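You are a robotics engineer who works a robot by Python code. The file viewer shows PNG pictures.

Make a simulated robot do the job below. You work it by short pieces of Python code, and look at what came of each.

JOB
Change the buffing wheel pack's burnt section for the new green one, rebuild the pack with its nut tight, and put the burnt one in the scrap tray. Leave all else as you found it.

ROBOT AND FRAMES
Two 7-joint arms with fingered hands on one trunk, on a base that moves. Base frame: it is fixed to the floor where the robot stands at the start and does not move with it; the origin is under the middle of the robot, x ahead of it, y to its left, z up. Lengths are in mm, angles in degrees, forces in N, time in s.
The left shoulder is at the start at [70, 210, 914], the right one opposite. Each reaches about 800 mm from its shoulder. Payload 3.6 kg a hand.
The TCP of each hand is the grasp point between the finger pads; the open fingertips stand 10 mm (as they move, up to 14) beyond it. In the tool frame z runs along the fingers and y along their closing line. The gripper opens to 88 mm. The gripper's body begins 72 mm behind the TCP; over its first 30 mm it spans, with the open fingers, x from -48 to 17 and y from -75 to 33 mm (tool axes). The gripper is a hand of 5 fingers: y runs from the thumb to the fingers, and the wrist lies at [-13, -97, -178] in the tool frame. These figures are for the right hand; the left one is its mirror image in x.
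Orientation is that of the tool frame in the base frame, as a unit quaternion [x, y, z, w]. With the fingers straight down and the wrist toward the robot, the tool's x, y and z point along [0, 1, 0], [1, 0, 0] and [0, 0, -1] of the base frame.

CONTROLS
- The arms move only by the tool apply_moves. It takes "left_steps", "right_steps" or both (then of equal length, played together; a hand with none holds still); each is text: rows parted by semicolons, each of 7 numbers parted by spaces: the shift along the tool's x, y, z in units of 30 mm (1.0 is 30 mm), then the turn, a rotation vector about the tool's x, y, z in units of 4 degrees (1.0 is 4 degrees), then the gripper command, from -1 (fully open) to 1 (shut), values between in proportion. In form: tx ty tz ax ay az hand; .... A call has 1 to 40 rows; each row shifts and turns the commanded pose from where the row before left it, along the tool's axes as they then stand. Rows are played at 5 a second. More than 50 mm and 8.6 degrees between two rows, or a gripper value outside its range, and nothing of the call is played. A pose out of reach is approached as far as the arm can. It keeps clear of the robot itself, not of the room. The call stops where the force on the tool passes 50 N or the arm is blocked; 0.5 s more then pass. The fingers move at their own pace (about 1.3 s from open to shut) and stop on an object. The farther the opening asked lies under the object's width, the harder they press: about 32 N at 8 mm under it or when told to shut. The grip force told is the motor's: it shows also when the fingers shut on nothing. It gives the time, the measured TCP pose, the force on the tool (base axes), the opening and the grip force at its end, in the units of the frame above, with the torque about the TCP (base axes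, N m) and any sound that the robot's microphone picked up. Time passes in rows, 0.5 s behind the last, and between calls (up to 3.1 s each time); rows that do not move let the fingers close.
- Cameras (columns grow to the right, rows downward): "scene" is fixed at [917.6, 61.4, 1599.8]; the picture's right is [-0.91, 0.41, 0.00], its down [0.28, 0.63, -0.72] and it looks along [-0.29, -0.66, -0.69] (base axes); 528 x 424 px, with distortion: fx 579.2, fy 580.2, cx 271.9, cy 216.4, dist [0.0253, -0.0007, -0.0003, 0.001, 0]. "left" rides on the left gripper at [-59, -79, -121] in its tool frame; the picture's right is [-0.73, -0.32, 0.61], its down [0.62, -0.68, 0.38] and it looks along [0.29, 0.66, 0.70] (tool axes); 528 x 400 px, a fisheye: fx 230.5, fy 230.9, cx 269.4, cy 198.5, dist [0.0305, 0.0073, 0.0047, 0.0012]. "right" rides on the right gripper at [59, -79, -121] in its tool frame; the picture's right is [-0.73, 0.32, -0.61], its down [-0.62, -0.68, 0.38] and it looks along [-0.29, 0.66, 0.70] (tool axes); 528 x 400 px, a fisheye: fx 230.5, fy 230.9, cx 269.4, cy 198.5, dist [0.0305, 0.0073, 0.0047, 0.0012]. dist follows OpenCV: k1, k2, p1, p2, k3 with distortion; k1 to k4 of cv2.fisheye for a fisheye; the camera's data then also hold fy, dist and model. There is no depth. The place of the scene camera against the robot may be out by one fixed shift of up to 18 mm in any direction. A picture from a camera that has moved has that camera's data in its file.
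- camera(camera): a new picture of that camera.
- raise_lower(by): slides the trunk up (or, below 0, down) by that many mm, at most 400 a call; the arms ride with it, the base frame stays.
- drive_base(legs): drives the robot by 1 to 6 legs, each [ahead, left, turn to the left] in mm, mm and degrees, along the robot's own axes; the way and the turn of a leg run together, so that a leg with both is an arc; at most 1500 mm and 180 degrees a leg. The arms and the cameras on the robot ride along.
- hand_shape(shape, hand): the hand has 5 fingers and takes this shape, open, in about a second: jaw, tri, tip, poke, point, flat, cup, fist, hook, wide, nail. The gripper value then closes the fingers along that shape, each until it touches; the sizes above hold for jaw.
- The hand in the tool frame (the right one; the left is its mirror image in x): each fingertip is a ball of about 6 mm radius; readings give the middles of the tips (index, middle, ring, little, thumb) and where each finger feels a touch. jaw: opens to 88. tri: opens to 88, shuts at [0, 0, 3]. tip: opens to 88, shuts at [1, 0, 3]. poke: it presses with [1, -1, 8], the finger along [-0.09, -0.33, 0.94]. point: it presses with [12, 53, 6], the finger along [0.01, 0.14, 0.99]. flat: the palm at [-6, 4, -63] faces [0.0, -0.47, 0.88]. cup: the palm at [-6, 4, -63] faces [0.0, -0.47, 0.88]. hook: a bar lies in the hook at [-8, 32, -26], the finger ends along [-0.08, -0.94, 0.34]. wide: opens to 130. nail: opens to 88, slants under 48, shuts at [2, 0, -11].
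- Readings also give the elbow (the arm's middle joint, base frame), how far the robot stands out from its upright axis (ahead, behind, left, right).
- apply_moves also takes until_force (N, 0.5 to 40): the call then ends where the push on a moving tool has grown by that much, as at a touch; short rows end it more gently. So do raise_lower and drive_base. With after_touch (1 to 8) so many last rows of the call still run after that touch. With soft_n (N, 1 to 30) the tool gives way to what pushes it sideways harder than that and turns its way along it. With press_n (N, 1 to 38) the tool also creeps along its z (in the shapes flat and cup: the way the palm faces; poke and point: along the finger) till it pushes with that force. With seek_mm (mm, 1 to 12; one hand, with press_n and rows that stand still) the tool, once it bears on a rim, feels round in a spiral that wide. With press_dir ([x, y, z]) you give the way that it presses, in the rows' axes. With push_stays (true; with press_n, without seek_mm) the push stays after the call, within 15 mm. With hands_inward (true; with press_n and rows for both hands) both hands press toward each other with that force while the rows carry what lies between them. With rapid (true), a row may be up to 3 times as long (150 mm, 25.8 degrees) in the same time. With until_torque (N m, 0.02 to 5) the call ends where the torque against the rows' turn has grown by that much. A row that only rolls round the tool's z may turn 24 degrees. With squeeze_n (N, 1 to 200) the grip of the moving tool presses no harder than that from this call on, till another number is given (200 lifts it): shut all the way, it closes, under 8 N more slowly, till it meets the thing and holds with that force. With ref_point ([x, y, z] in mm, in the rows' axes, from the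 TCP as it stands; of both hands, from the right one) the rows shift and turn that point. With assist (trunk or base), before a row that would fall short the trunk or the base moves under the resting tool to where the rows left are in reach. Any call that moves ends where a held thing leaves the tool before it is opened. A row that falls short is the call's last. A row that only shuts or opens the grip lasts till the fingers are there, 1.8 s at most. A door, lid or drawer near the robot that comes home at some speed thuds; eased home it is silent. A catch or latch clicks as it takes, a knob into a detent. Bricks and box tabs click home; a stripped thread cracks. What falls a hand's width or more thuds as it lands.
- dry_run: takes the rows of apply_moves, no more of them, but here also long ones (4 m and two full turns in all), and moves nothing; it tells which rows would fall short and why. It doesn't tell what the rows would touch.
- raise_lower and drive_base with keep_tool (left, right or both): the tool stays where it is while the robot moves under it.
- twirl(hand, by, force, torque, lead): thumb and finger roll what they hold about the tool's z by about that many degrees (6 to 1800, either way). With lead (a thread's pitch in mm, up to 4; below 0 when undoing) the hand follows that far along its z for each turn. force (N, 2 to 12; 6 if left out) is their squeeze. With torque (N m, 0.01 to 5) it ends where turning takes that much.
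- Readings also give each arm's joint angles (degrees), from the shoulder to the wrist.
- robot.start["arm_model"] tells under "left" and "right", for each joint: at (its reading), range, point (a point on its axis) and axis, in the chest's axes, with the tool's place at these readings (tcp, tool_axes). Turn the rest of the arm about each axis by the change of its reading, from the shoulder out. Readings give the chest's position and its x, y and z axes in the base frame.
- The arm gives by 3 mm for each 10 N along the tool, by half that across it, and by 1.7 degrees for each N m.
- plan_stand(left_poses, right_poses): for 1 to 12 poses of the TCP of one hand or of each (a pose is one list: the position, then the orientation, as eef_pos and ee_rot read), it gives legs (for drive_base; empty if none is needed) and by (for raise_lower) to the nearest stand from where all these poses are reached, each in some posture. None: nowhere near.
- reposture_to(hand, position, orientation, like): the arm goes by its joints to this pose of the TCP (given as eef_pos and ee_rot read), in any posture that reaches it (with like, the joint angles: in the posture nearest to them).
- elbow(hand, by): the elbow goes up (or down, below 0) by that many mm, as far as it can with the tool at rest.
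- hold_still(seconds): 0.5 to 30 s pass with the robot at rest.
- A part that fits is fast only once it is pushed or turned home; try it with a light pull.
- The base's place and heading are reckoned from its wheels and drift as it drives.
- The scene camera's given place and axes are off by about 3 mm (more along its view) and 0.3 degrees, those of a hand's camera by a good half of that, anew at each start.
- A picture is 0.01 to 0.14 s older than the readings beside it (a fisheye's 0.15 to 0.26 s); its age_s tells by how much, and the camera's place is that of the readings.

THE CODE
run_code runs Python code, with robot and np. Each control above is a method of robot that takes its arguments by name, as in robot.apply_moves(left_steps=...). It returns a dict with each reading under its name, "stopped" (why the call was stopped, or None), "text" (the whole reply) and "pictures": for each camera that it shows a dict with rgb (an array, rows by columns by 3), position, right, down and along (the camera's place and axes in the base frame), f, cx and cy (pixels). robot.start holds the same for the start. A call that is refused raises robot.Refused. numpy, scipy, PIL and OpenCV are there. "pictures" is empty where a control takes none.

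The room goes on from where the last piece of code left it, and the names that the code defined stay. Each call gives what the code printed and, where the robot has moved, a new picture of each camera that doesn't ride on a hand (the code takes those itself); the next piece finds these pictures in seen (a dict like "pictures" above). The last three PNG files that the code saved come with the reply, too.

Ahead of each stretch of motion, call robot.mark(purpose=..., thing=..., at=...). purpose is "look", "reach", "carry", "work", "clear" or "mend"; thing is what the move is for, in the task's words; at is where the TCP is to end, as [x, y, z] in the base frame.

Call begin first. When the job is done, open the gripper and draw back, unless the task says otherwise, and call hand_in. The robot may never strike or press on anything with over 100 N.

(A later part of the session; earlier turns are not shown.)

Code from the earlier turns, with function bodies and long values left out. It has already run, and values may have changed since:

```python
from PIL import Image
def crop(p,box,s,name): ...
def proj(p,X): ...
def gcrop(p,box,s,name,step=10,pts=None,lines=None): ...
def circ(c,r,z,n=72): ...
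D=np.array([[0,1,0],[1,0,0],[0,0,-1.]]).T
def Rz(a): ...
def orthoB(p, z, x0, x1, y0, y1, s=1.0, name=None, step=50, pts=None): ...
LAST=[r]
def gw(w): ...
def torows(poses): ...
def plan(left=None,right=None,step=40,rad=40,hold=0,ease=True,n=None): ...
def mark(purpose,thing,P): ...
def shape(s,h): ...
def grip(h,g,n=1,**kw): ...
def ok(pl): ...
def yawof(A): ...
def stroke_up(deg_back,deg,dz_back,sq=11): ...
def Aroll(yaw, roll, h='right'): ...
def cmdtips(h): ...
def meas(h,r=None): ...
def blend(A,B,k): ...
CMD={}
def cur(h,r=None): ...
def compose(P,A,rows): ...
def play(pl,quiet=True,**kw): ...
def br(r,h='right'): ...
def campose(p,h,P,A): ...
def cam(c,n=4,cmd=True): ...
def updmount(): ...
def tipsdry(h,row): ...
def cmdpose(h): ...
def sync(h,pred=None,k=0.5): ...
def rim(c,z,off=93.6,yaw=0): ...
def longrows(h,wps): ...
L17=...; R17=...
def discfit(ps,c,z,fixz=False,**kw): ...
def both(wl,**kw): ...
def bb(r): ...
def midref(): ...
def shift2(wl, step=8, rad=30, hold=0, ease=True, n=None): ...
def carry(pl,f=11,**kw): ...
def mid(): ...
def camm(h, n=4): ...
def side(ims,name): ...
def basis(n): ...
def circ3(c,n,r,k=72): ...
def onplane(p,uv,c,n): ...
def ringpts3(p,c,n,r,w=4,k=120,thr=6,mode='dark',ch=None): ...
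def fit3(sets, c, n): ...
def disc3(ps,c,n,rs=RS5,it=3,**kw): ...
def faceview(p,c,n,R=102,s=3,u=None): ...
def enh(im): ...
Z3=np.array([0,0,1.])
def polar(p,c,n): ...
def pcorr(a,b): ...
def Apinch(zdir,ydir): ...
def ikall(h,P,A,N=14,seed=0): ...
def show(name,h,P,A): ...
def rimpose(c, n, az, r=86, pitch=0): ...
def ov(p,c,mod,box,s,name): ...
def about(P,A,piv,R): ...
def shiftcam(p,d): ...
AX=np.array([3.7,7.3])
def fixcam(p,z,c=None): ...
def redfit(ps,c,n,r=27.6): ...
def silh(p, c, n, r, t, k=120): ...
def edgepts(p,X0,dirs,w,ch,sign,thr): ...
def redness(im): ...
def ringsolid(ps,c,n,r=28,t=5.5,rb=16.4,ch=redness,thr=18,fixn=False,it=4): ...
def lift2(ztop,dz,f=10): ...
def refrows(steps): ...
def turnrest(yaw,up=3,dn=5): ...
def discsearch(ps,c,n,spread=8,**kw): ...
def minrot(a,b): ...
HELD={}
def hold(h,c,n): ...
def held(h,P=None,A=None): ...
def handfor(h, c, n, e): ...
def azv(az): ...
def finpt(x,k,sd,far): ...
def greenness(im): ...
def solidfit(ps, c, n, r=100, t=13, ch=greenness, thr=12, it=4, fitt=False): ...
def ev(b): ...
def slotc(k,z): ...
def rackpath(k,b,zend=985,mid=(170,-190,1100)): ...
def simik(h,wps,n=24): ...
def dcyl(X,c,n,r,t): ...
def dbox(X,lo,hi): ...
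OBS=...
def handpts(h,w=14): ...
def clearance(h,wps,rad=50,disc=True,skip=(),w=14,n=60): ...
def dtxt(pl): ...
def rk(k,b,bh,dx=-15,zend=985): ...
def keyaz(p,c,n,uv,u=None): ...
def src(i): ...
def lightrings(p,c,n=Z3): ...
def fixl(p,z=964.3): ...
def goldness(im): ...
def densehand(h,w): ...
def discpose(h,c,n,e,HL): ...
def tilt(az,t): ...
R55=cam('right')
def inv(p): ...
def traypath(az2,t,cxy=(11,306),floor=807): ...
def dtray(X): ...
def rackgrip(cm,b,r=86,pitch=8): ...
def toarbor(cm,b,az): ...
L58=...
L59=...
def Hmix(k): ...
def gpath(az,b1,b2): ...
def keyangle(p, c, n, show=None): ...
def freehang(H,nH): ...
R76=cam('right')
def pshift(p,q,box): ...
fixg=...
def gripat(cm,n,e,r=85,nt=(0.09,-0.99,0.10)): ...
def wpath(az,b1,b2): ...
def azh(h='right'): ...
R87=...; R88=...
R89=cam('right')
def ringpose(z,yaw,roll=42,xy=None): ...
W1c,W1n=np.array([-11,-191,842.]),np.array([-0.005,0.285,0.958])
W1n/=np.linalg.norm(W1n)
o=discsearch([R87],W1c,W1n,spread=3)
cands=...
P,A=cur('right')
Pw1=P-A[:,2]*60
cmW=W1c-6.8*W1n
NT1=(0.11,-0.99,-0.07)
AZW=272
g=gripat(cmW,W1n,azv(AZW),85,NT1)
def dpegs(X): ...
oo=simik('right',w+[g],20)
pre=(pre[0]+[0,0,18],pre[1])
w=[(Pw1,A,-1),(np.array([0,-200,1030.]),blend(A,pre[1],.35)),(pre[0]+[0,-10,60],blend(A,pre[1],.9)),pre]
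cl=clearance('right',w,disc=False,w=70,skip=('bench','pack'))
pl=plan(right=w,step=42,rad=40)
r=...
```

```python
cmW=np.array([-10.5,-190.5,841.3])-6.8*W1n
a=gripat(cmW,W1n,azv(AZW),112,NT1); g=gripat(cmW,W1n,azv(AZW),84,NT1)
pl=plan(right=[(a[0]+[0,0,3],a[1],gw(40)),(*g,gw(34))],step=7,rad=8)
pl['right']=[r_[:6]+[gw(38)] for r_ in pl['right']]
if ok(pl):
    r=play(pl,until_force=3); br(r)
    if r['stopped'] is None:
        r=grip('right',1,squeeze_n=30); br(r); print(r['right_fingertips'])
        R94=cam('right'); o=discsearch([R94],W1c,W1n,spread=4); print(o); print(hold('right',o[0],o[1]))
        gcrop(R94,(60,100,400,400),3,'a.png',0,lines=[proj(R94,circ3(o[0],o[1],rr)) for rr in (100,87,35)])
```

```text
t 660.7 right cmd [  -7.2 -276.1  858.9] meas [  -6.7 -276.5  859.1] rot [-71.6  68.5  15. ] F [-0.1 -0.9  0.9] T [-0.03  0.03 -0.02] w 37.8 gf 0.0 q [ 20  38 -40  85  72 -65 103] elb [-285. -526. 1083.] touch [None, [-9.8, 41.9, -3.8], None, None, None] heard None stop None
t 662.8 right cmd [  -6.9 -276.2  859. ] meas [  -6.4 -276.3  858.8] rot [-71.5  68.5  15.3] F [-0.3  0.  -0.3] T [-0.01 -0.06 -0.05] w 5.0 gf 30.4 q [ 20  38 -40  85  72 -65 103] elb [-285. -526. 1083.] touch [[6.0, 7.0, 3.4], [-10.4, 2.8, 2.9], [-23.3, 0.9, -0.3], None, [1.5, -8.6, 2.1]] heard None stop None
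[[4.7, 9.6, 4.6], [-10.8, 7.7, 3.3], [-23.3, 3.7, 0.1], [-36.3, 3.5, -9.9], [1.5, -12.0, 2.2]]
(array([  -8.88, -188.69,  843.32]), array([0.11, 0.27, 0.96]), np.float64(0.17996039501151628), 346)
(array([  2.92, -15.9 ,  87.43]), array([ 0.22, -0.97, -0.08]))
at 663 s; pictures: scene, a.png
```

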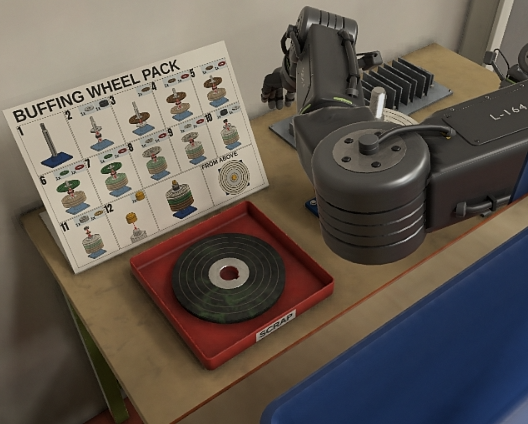

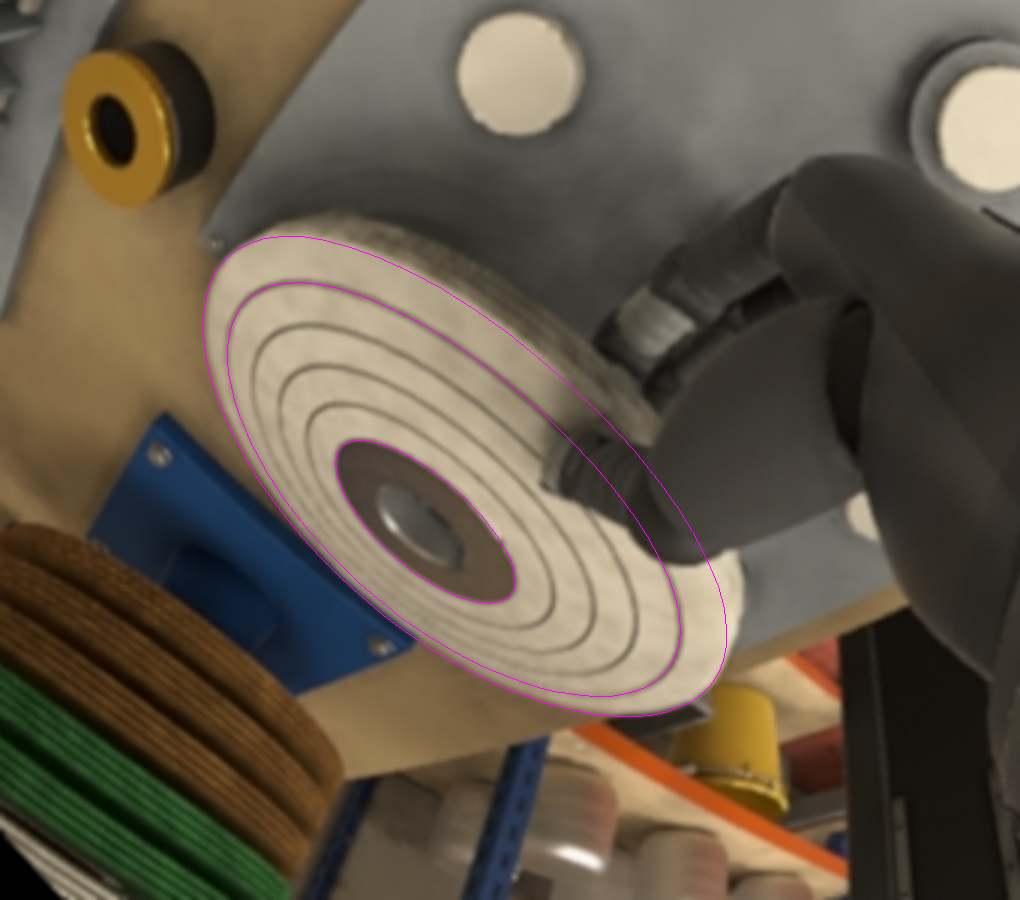

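```python
H0=HELD['right']; nH=np.array([0.17,-0.965,0.2]); nH/=np.linalg.norm(nH); Rd=minrot(H0[1],nH); H1=Hmix(1); HELD['right']=H1
c0=o[0]; AZ=272
OBS['pack']=lambda X:dcyl(X,(*AX,(984+868)/2),Z3,100,984-868)
w=[handfor('right',c0+[0,-4,26],W1n,azv(AZ)),handfor('right',[-8,-224,905],blend(np.eye(3),minrot(W1n,Z3),.5)@W1n,azv(AZ)),handfor('right',[-5,-228,1010],Z3,azv(AZ)),handfor('right',[0,-160,1122],Z3,azv(AZ)),handfor('right',[2,-50,1124],Z3,azv(AZ)),handfor('right',[*AX,1112],Z3,azv(AZ))]
cl=clearance('right',w,rad=35,skip=('bench','W1','pegs')); print(cl)
pl0=plan(right=w[:1],step=14)
if ok(plan(right=w,step=28,rad=35)) and min(v[0] for v in cl.values())>=10:
    mark('carry','white section',w[-1][0])
    r=play(pl0); br(r)
    R95=cam('right'); o=discsearch([R95],*held('right'),spread=6); print(o,held('right'))
    gcrop(R95,(60,100,400,400),3,'a.png',0,lines=[proj(R95,circ3(o[0],o[1],rr)) for rr in (100,87,35)])
```

```text
{('hand', 'cap'): (41, np.float64(0.22)), ('disc', 'arbor'): (23, np.float64(0.97)), ('disc', 'pack'): (17, np.float64(0.2))}
t 667.6 right cmd [  -5.7 -279.5  885.6] meas [  -6.2 -278.7  885.6] rot [-25.2  79.   63.1] F [ 0.3  0.8 -1.1] T [-0.14 -0.02 -0.04] w 4.1 gf 30.2 q [ 16  38 -33  81  90 -62  85] elb [-302. -530. 1076.] touch [[5.5, 4.6, 3.7], [-8.1, 3.8, 3.0], [-22.8, 0.6, 0.7], None, [-0.8, -10.2, 2.3]] heard None stop None
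(array([  -8.06, -196.47,  879.14]), array([0.02, 0.19, 0.98]), np.float64(0.5975339305530767), 164) (array([  -8.88, -192.65,  869.44]), array([-0.01,  0.29,  0.96]))
at 668 s; pictures: scene, a.png
```

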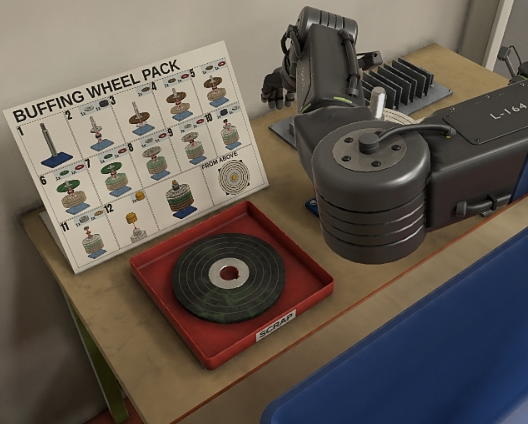

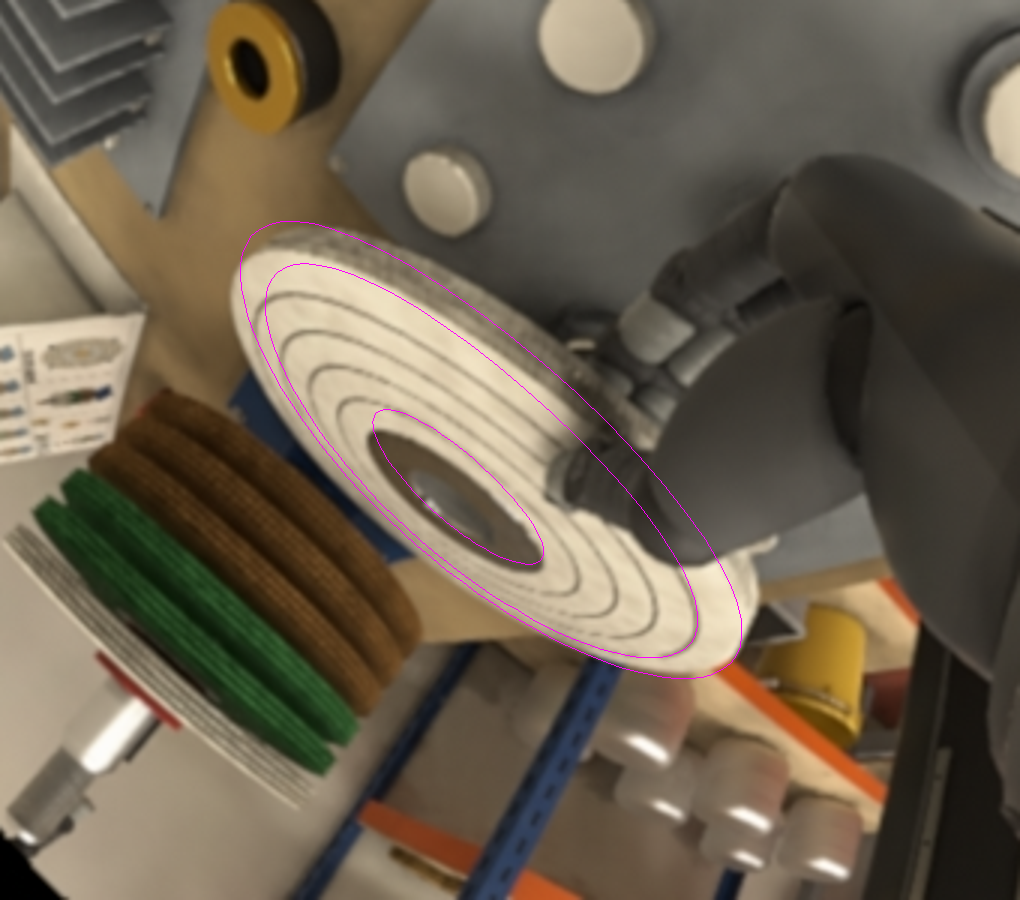

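```python
rg={87:[(255,325),(285,295),(400,320),(690,610),(660,655),(280,420)],74:[(280,365),(310,330),(420,355),(655,610),(625,637)],61:[(308,395),(335,366),(430,390),(618,600),(595,618)],48:[(337,420),(360,398),(440,420),(578,580),(560,594)]}
c,n,e,k=fit3([(R95,r_,np.array(v)/3+[60,100]-.5) for r_,v in rg.items()],*held('right')); print(c,n,e)
c,n,e,k=disc3([R95],c,n); print(c,n,e,k); print(hold('right',c,n))
L95=cam('left')
gcrop(R95,(60,100,400,400),3,'a.png',0,lines=[proj(R95,circ3(c,n,rr)) for rr in (100,87,35)])
gcrop(L95,(420,30,528,160),6,'b.png',0,lines=[proj(L95,circ3(c,n,rr)) for rr in (100,87,35)])
```

```text
[ -12.14 -189.26  880.44] [-0.02  0.09  1.  ] 0.4803494132021484
[ -11.86 -190.96  880.77] [-0.03  0.17  0.99] 0.2040743463454575 298
(array([-3.19, -3.58, 88.74]), array([ 0.14, -0.99,  0.08]))
at 670 s; pictures: a.png, b.png
```

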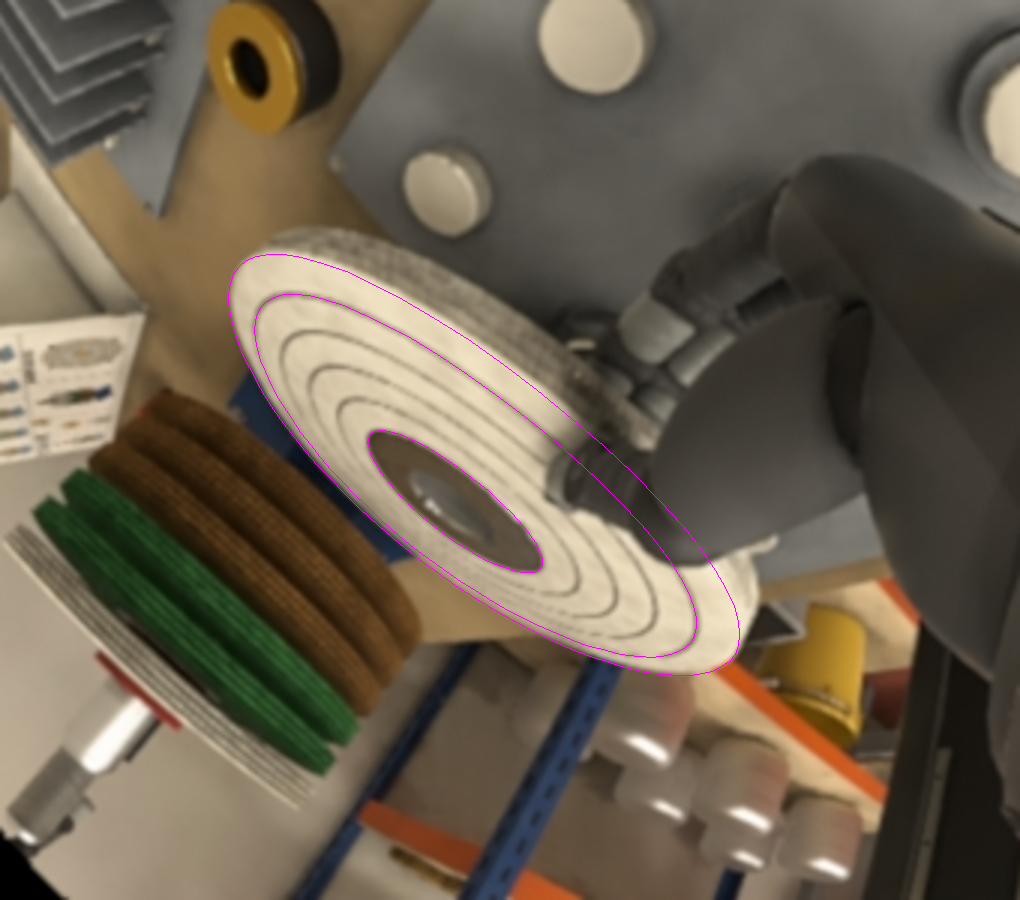

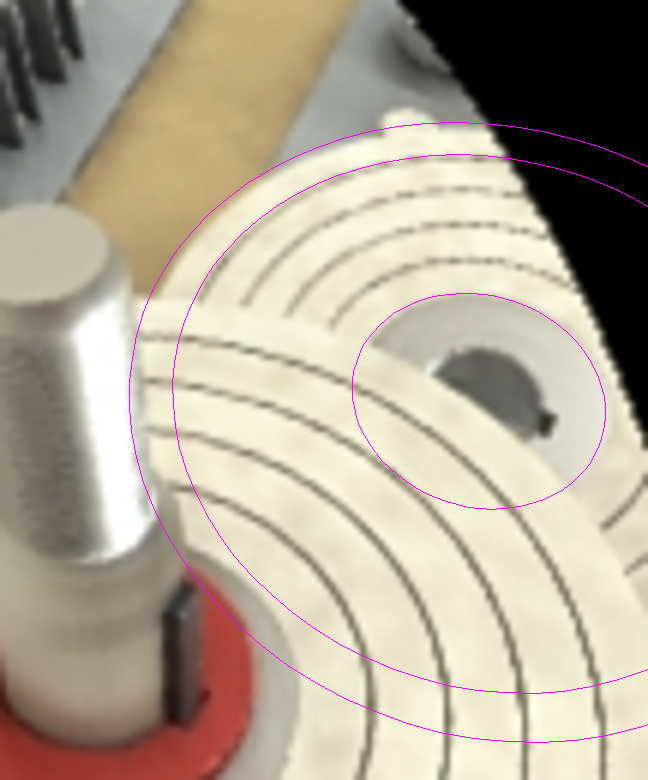

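```python
H0=HELD['right']; Rd=minrot(H0[1],nH); c0,n0=held('right'); AZ=azh()
HELD['right']=Hmix(0.2)
w=[discpose('right',c0+[2,-36,4],n0,azv(AZ),H0),handfor('right',[-8,-230,1000],Z3,azv(AZ)),handfor('right',[0,-165,1128],Z3,azv(AZ)),handfor('right',[2,-50,1128],Z3,azv(AZ)),handfor('right',[*AX,1113],Z3,azv(AZ))]
cls=[]
for k_ in (0,1.1):
    HELD['right']=Hmix(k_); cls.append(clearance('right',w,rad=25,skip=('bench','W1','pegs')))
print(cls); HELD['right']=Hmix(.2)
pl=plan(right=w,step=28,rad=25)
if ok(pl) and min(v[0] for cl in cls for k_,v in cl.items() if v[1]>0.03)>=8:
    r=play(pl); br(r)
    L96=cam('left'); R96=cam('right'); o=discsearch([L96],*held('right')); print(o,held('right'),keyangle(L96,o[0],o[1]))
    side([gcrop(L96,(228,0,528,270),2.6,'a.png',0,lines=[proj(L96,circ3(o[0],o[1],rr)) for rr in (100,61,16.4)])],'a.png'); crop(R96,(0,0,528,400),2,'b.png')
```

```text
[{('hand', 'cap'): (34, np.float64(0.07)), ('disc', 'arbor'): (27, np.float64(0.97)), ('disc', 'pack'): (3, np.float64(0.0))}, {('hand', 'cap'): (34, np.float64(0.07)), ('disc', 'arbor'): (11, np.float64(0.95)), ('disc', 'pack'): (27, np.float64(0.37))}]
t 676.4 right cmd [   9.7  -80.7 1102.4] meas [   9.7  -79.7 1103.4] rot [ 36.1  79.6 125. ] F [ 1.1  0.6 -2.1] T [-0.12 -0.   -0.01] w 3.8 gf 30.2 q [ 37  27 -46 104  81 -60 132] elb [-208. -477. 1105.] touch [[6.5, 5.0, 3.7], [-9.5, 2.8, 3.1], [-22.8, 0.1, -0.6], None, [-1.2, -10.7, 2.6]] heard None stop None
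(array([   3.63,    6.48, 1110.59]), array([-0.03,  0.01,  1.  ]), np.float64(0.16352912372266815), 271) (array([   3.56,    7.34, 1112.82]), array([-0., -0.,  1.])) (np.float64(170.5), np.float64(192.5), np.float64(181.5))
at 677 s; pictures: scene, a.png, b.png
```

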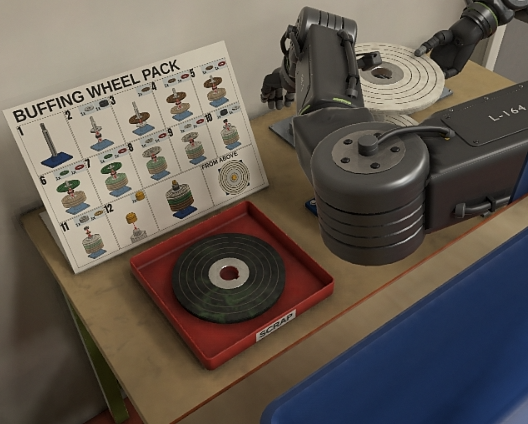

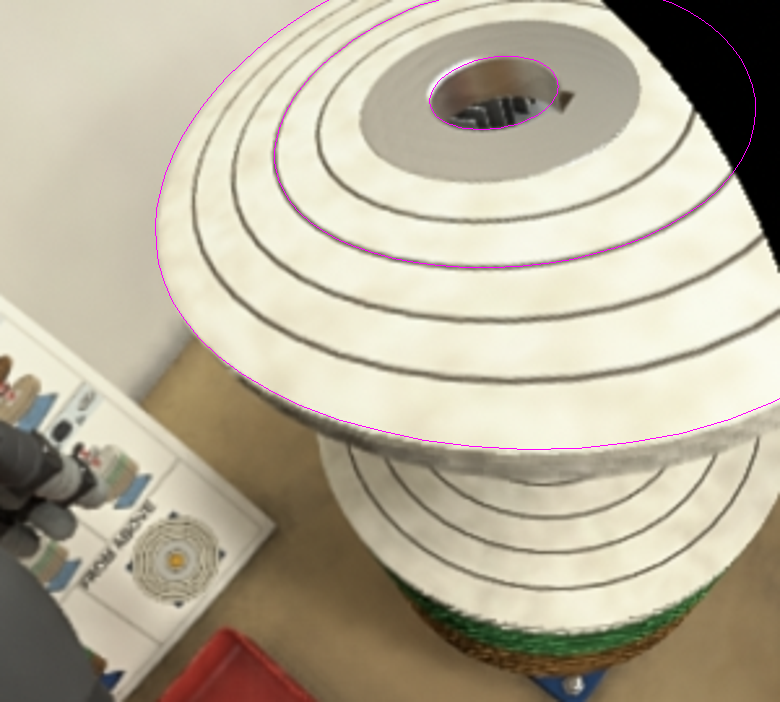

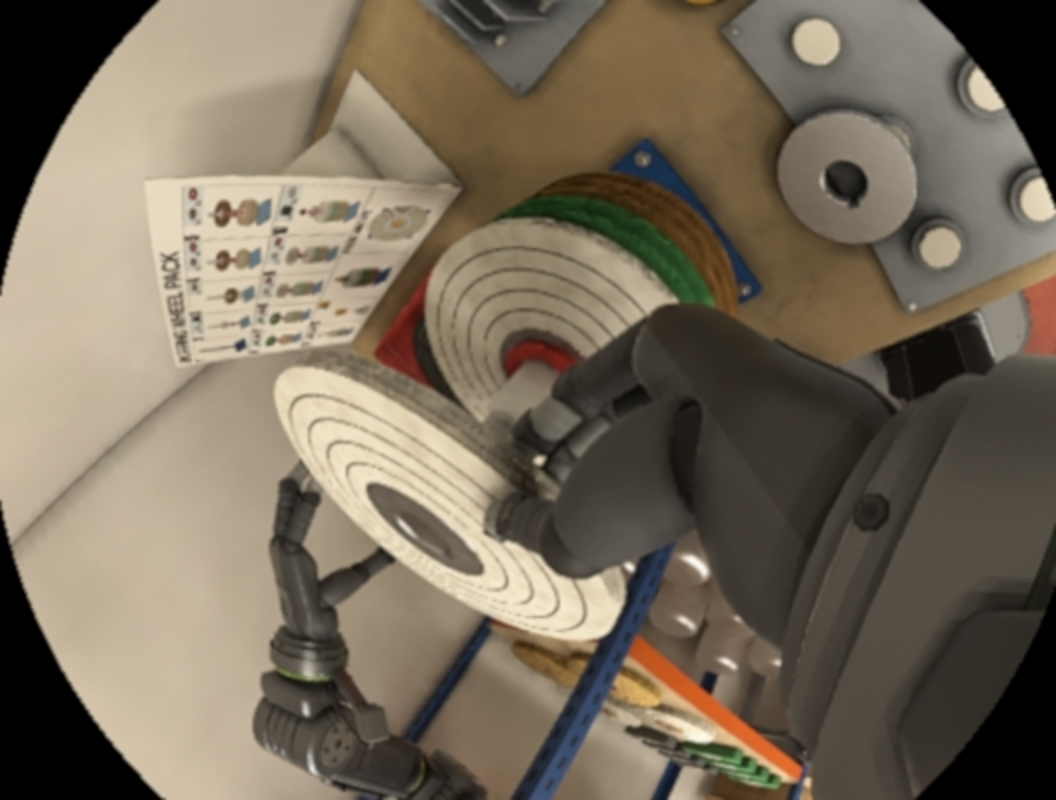

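```python
LB=np.array([-0.9,0.9,0.5]); hold('right',o[0]+LB,o[1]); AZ=azh()-1
w=[handfor('right',[*AX,1102],Z3,azv(AZ)),handfor('right',[*AX,1042],Z3,azv(AZ))]
pl=plan(right=w,step=7,rad=4)
if ok(pl):
    r=play(pl,until_force=4); br(r)
    L97=cam('left'); R97=cam('right'); o=discsearch([L97],*held('right'),spread=3); ka=keyangle(L97,o[0],o[1]); print(o,ka)
    side([crop(R97,(150,110,400,360),2.8,'a.png'),Image.fromarray(faceview(L97,o[0],o[1],R=35,s=10))],'a.png')
```

```text
t 682.5 right cmd [   9.3  -80.4 1032.5] meas [   8.9  -80.  1031.9] rot [ 43.8  80.6 133.5] F [ 0.8  0.  -2. ] T [-0.12  0.01 -0.01] w 3.6 gf 30.4 q [ 31  25 -47  96  82 -55 122] elb [-230. -468. 1078.] touch [[5.9, 5.5, 3.2], [-9.0, 3.0, 4.0], [-22.5, 1.4, -0.1], None, [-1.0, -10.2, 1.8]] heard None stop None
(array([   5.05,    6.81, 1041.52]), array([-0.  ,  0.01,  1.  ]), np.float64(0.1738010448782461), 447) (np.float64(165.5), np.float64(192.0), np.float64(178.75))
at 683 s; pictures: scene, a.png
```

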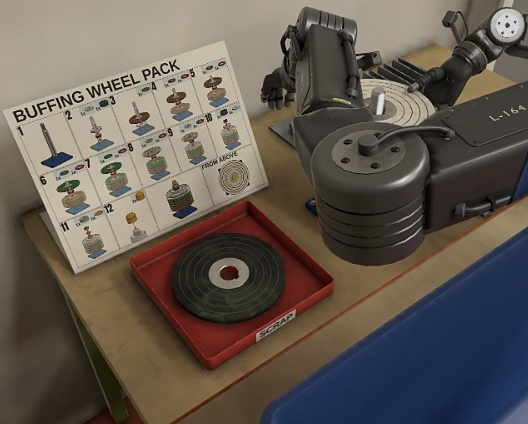

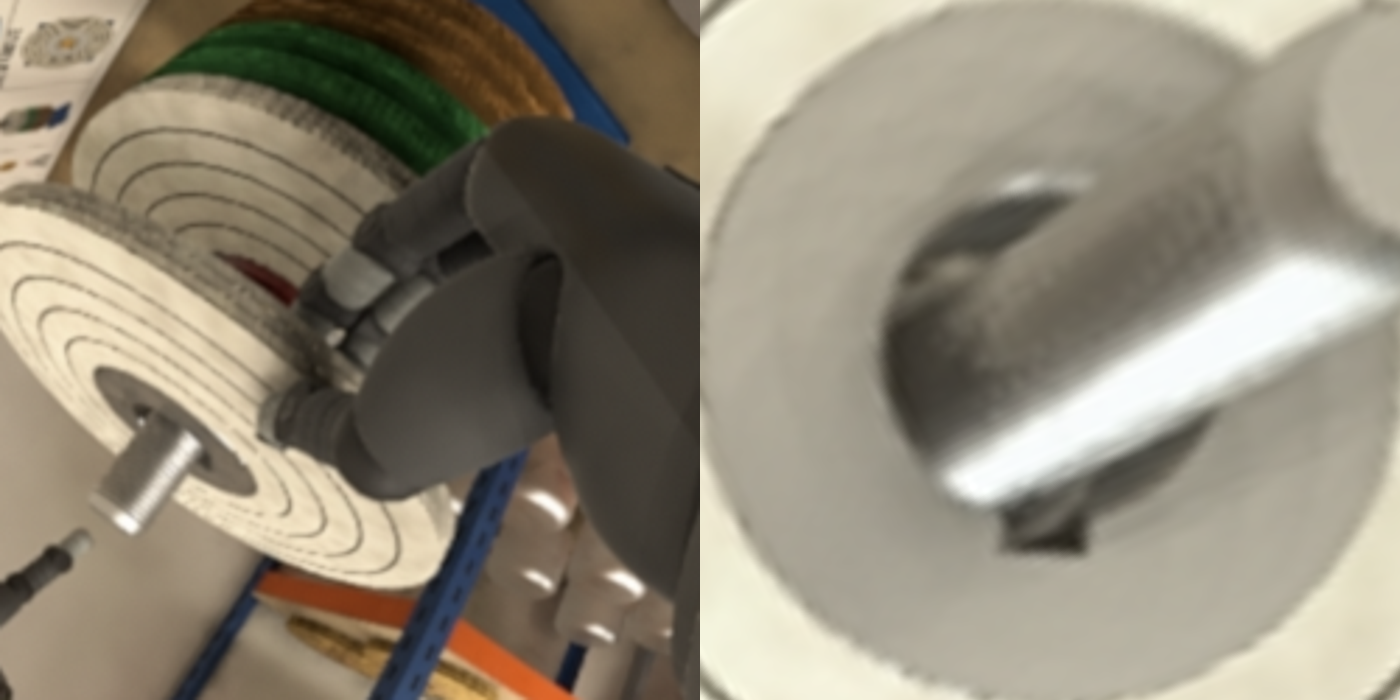

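```python
LB=np.array([-1.1,1.1,0.5]); hold('right',o[0]+LB,o[1]); AZ=azh()+1.2
w=[handfor('right',[*AX,1037.5],Z3,azv(AZ)),handfor('right',[*AX,1028],Z3,azv(AZ))]
pl=plan(right=w,step=2,rad=2,ease=False)
if ok(pl):
    r=play(pl,until_force=3); br(r)
    L98=cam('left'); R98=cam('right'); o=discsearch([L98],*held('right'),spread=4); print(o,held('right'))
    side([crop(R98,(150,110,400,360),2.8,'a.png'),crop(L98,(360,50,500,190),5,'a.png')],'a.png')
```

```text
t 687.2 right cmd [  11.   -80.8 1017.9] meas [  12.8  -80.  1018.5] rot [ 48.2  80.5 136.8] F [-0.9 -1.1 -1.2] T [-0.16 -0.05  0.07] w 3.6 gf 29.8 q [ 31  24 -47  93  84 -56 118] elb [-232. -458. 1076.] touch [[5.6, 4.7, 3.9], [-8.9, 3.9, 4.5], [-23.1, 0.8, 0.3], None, [-0.4, -9.8, 2.0]] heard None stop None
(array([   4.73,    6.56, 1027.11]), array([0.01, 0.01, 1.  ]), np.float64(0.17349082518973802), 445) (array([   3.84,    7.39, 1027.95]), array([ 0., -0.,  1.]))
at 688 s; pictures: scene, a.png
```

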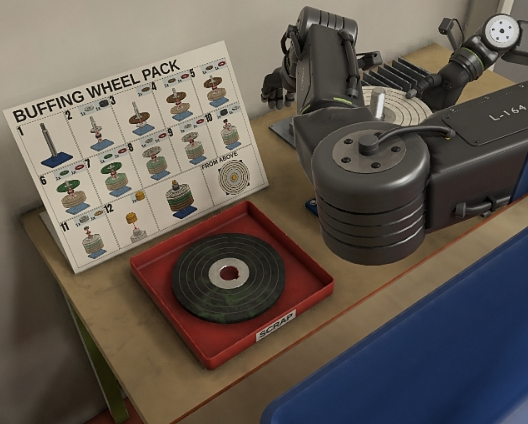

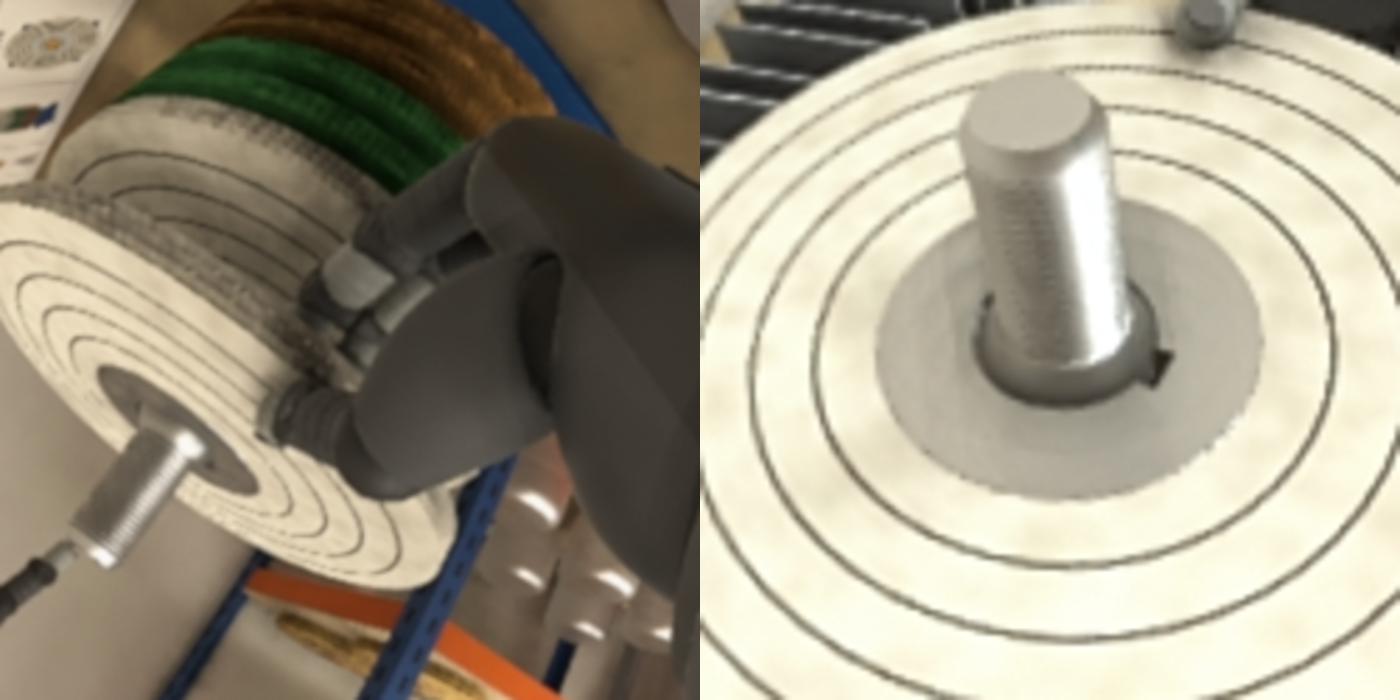

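```python
P,A=cur('right'); e=azv(AZ)
mark('clear','white section',P+e*45)
g=gw(16)
rows=[[0]*6+[g]]+torows([(P,A,g),(P+e*8,A,g),(P+e*20+[0,0,-1],A,g),(P+e*42+[0,0,-1],A,g)])
if ok({'right':rows}):
    r=play({'right':rows}); br(r)
    L99=cam('left'); R99=cam('right'); o=discsearch([L99],np.array([4.8,6,1004.]),Z3,spread=4); print(o)
    gcrop(R99,(320,20,470,160),7,'a.png',10)
    side([crop(R17,(100,150,260,310),4.3,'b.png'),crop(L17,(270,150,430,310),4.3,'b.png')],'b.png')
    side([crop(L58,(410,0,528,130),5,'c.png').rotate(90,expand=True),crop(L59,(420,270,528,370),6,'c.png').rotate(90,expand=True)],'c.png')
```

```text
t 689.7 right cmd [  14.5 -122.4 1017.2] meas [  14.6 -121.4 1017.1] rot [ 48.6  80.5 137.4] F [ 0.5  0.7 -0.2] T [ 0.    0.   -0.02] w 16.6 gf 0.0 q [ 29  29 -43  94  89 -58 113] elb [-240. -485. 1080.] touch None heard None stop None
(array([   4.63,    6.14, 1003.26]), array([-0., -0.,  1.]), np.float64(0.17326425699160808), 439)
at 690 s; pictures: scene, a.png, b.png, c.png
```

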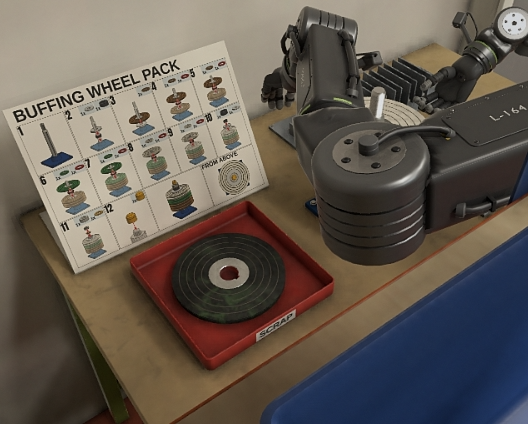

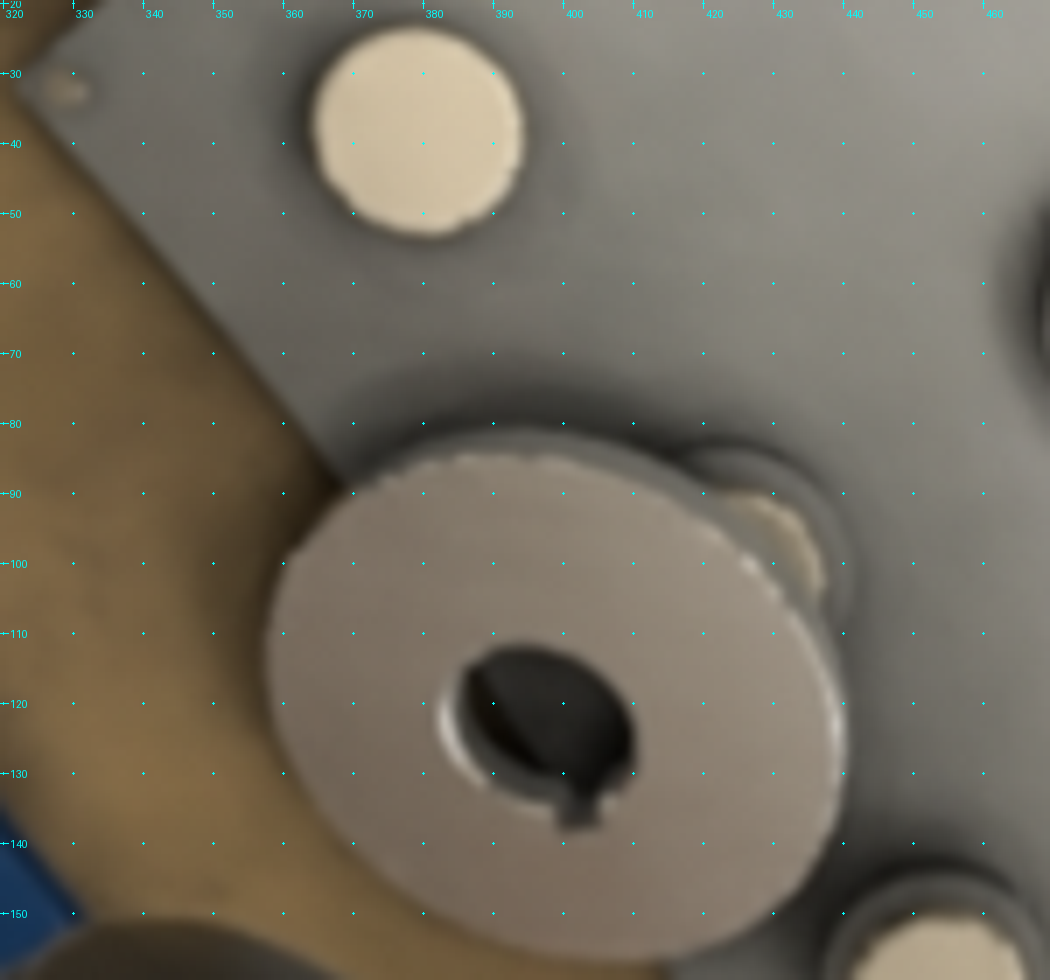

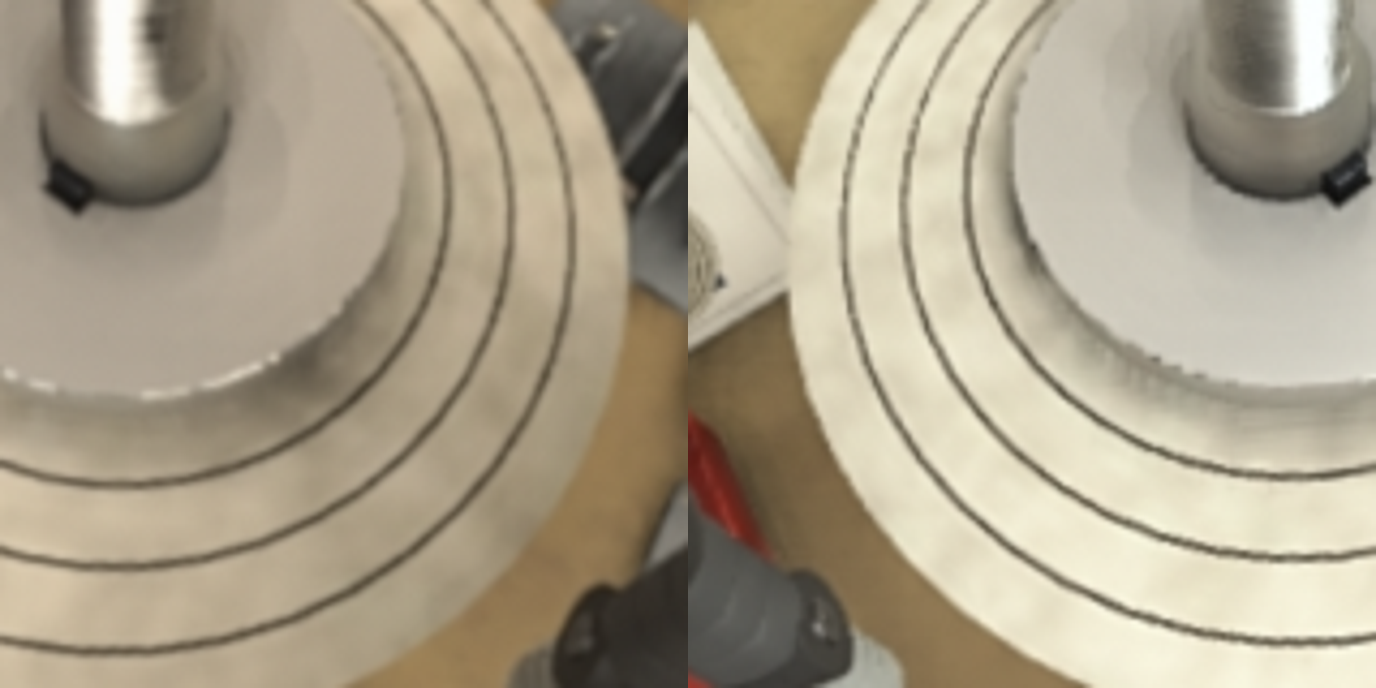

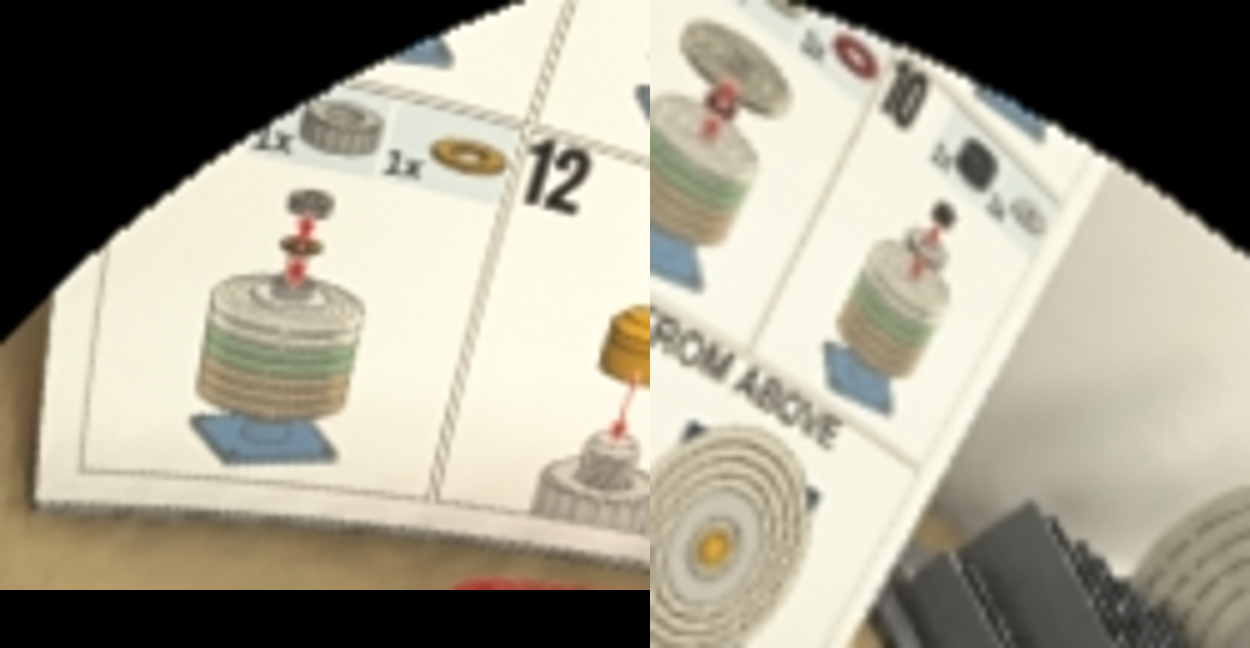

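```python
pa=np.array([(266,650),(290,545),(360,488),(440,460),(520,455),(620,478),(700,517),(760,575),(820,660),(845,740),(830,830),(770,910),(680,952),(570,958),(470,940),(380,890),(310,810),(275,730)])/7+[320,20]-.5
pb=np.array([(778,172),(790,135),(820,115),(850,111),(880,122),(905,148),(917,185),(908,220),(880,240),(850,243),(815,233),(790,208)])/2-.5
for rr in (49.5,50):
    print(fit3([(R99,rr,pa)],np.array([-20,-180,828.]),W1n),fit3([(R99,rr,pa),(R96,rr,pb)],np.array([-20,-180,828.]),W1n))
FLc,FLn,_,_=fit3([(R99,49.7,pa)],np.array([-20,-180,828.]),W1n)
print(keyangle(R99,FLc,FLn))
side([gcrop(R99,(340,60,460,175),6,'a.png',0,lines=[proj(R99,circ3(FLc-dz*FLn,FLn,rr)) for rr,dz in ((50,0.5),(50,10),(16.4,0))]+[proj(R99,circ((-19,-220),15.5,817))]),Image.fromarray(faceview(R99,FLc,FLn,R=55,s=6))],'a.png')
orthoB(R99,817,-130,110,-330,-110,3.5,'b.png',step=20)
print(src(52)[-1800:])
```

```text
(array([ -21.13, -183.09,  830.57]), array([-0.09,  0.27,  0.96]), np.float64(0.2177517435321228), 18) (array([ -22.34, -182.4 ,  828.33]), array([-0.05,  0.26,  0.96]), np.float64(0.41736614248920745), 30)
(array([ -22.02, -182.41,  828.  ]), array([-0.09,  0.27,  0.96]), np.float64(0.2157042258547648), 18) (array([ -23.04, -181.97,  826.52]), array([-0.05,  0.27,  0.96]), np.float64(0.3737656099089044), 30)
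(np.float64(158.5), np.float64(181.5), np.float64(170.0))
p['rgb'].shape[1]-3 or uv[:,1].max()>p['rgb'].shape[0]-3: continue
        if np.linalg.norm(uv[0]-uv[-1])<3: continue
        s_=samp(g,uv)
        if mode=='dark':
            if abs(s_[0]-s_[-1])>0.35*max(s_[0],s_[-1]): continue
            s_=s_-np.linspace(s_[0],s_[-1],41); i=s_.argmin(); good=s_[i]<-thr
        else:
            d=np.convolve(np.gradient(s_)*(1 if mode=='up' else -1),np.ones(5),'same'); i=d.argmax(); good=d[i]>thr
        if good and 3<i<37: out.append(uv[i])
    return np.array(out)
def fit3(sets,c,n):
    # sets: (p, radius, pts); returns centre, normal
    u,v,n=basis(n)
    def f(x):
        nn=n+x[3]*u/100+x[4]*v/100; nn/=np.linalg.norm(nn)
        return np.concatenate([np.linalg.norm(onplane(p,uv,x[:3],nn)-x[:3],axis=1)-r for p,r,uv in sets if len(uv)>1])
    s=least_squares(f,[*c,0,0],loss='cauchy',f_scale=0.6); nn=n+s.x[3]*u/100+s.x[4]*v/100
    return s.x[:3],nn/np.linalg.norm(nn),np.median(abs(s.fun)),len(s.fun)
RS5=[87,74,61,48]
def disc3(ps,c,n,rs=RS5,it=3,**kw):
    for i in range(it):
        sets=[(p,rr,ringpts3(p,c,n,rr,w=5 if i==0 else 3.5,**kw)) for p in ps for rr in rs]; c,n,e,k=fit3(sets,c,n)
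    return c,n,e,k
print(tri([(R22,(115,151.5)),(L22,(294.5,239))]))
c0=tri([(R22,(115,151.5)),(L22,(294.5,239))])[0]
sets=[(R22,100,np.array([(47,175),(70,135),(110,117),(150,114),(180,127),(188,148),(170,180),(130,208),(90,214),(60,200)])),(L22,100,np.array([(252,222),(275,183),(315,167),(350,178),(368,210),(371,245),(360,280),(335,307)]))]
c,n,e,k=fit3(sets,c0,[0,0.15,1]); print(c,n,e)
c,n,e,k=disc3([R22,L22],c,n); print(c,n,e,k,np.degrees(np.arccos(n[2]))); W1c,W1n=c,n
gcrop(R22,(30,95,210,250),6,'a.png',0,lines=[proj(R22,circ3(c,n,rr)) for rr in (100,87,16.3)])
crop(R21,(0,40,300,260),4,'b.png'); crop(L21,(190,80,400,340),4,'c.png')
at 690 s; pictures: a.png, b.png
```

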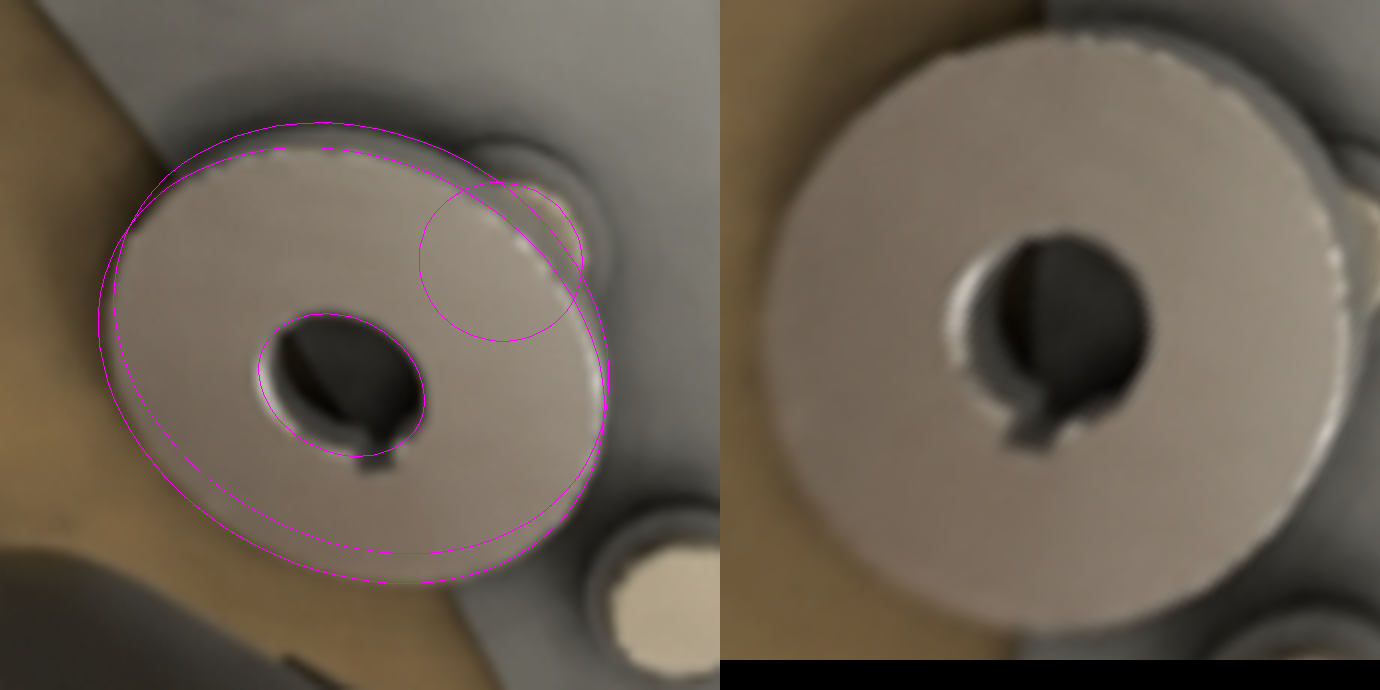

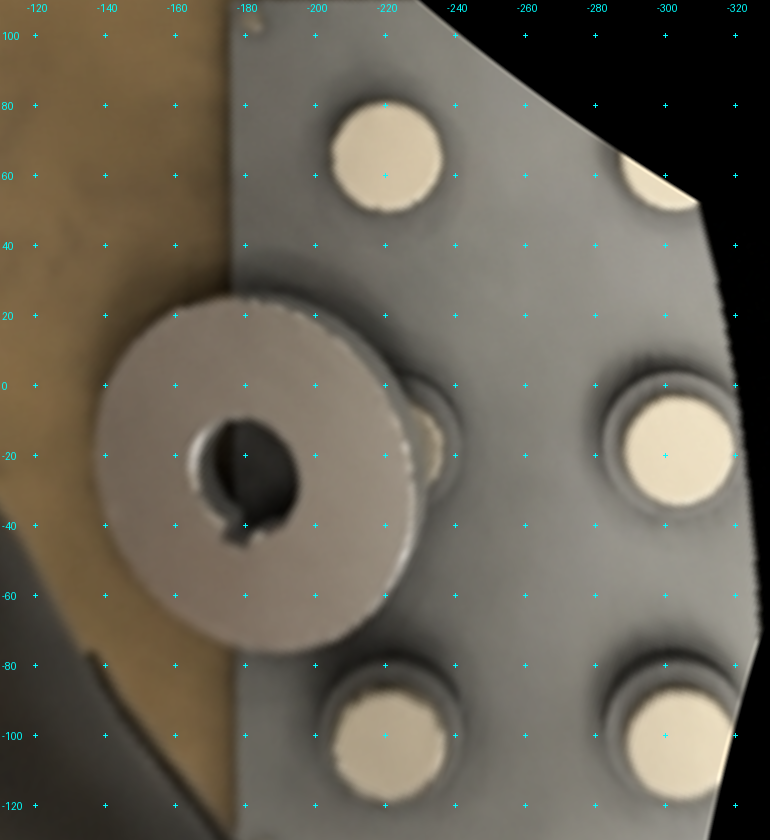

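```python
OBS.pop('W1',None); OBS['pack']=lambda X:dcyl(X,(*AX,(1004+868)/2),Z3,100,1004-868)
FLc=np.array([-22.3,-182.4,828.]); FLn=np.array([-0.06,0.27,0.96]); FLn/=np.linalg.norm(FLn)
YF=4; AF=minrot(Z3,FLn)@Rz(YF)@D
PF=FLc-4*FLn-AF@[-4,0,-2]
P,A=cur('right'); pre=(PF+FLn*45,AF)
w=[(np.array([5,-200,1010.]),blend(A,AF,.35),-1),(pre[0]+[0,-25,60],blend(A,AF,.9),-1),(*pre,-1)]
cl=clearance('right',w,disc=False,w=88,skip=('bench',)); print(cl,clearance('right',w+[(PF,AF)],disc=False,w=116,skip=('bench',)))
oo=simik('right',w+[(PF,AF)],20); print(oo[-1],min(x[2] for x in oo))
pl=plan(right=w,step=42,rad=40)
if ok(pl) and min(v[0] for v in cl.values() if v[1]>0.05)>=10:
    mark('reach','flange',PF); r=play(pl); br(r); shape('wide','right'); sync('right',CMD['right']); br(LAST[0])
    R100=cam('right')
    gcrop(R100,(130,150,380,400),4,'a.png',10,lines=[proj(R100,circ3(FLc,FLn,rr)) for rr in (49.7,16.4)])
```

```text
{('hand', 'pack'): (18, np.float64(0.0))} {('hand', 'pack'): (16, np.float64(0.0)), ('hand', 'pegs'): (8, np.float64(1.0))}
(array([  60,   14, -116,   90,   16,  -79,   99]), 0, 2, array([-139., -397., 1150.])) 0
Traceback (most recent call last):
  File "code164", line 10, in <module>
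    if ok(pl) and min(v[0] for v in cl.values() if v[1]>0.05)>=10:
                  ~~~^^^^^^^^^^^^^^^^^^^^^^^^^^^^^^^^^^^^^^^^
ValueError: min() iterable argument is empty
at 692 s; pictures: scene
```

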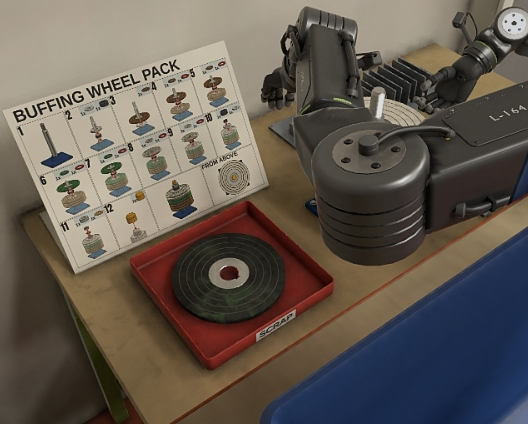

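```python
print(dtxt(plan(right=w+[(PF,AF),(PF+[0,0,25],AF)],step=42,rad=10)))
if ok(pl):
    mark('reach','flange',PF); r=play(pl); br(r); shape('wide','right'); sync('right',CMD['right']); br(LAST[0])
    R100=cam('right')
    gcrop(R100,(130,150,380,400),4,'a.png',10,lines=[proj(R100,circ3(FLc,FLn,rr)) for rr in (49.7,16.4)])
```

```text
every row is in reach
t 699.1 right cmd [ -25.1 -167.8  864.5] meas [ -24.7 -167.7  862.8] rot [  4.1  -2.4 -15.9] F [0.6 0.1 0.2] T [ 0.02  0.01 -0.01] w 77.8 gf 0.1 q [  74    8 -127   97   28  -81  109] elb [-106. -372. 1212.] touch None heard None stop None
[[4.3, 70.4, -12.4], [-8.9, 70.2, -9.9], [-23.0, 71.5, -13.5], [-36.8, 62.3, -28.1], [-1.7, -70.1, -13.2]] 129.1
t 700.1 right cmd [ -25.1 -167.5  864.3] meas [ -24.6 -167.7  863. ] rot [  4.1  -2.4 -15.9] F [-0.2 -0.6  0.1] T [ 0.02 -0.    0.  ] w 129.1 gf 0.0 q [  74    8 -127   97   28  -80  109] elb [-103. -371. 1210.] touch None heard None stop None
at 700 s; pictures: scene, a.png
```

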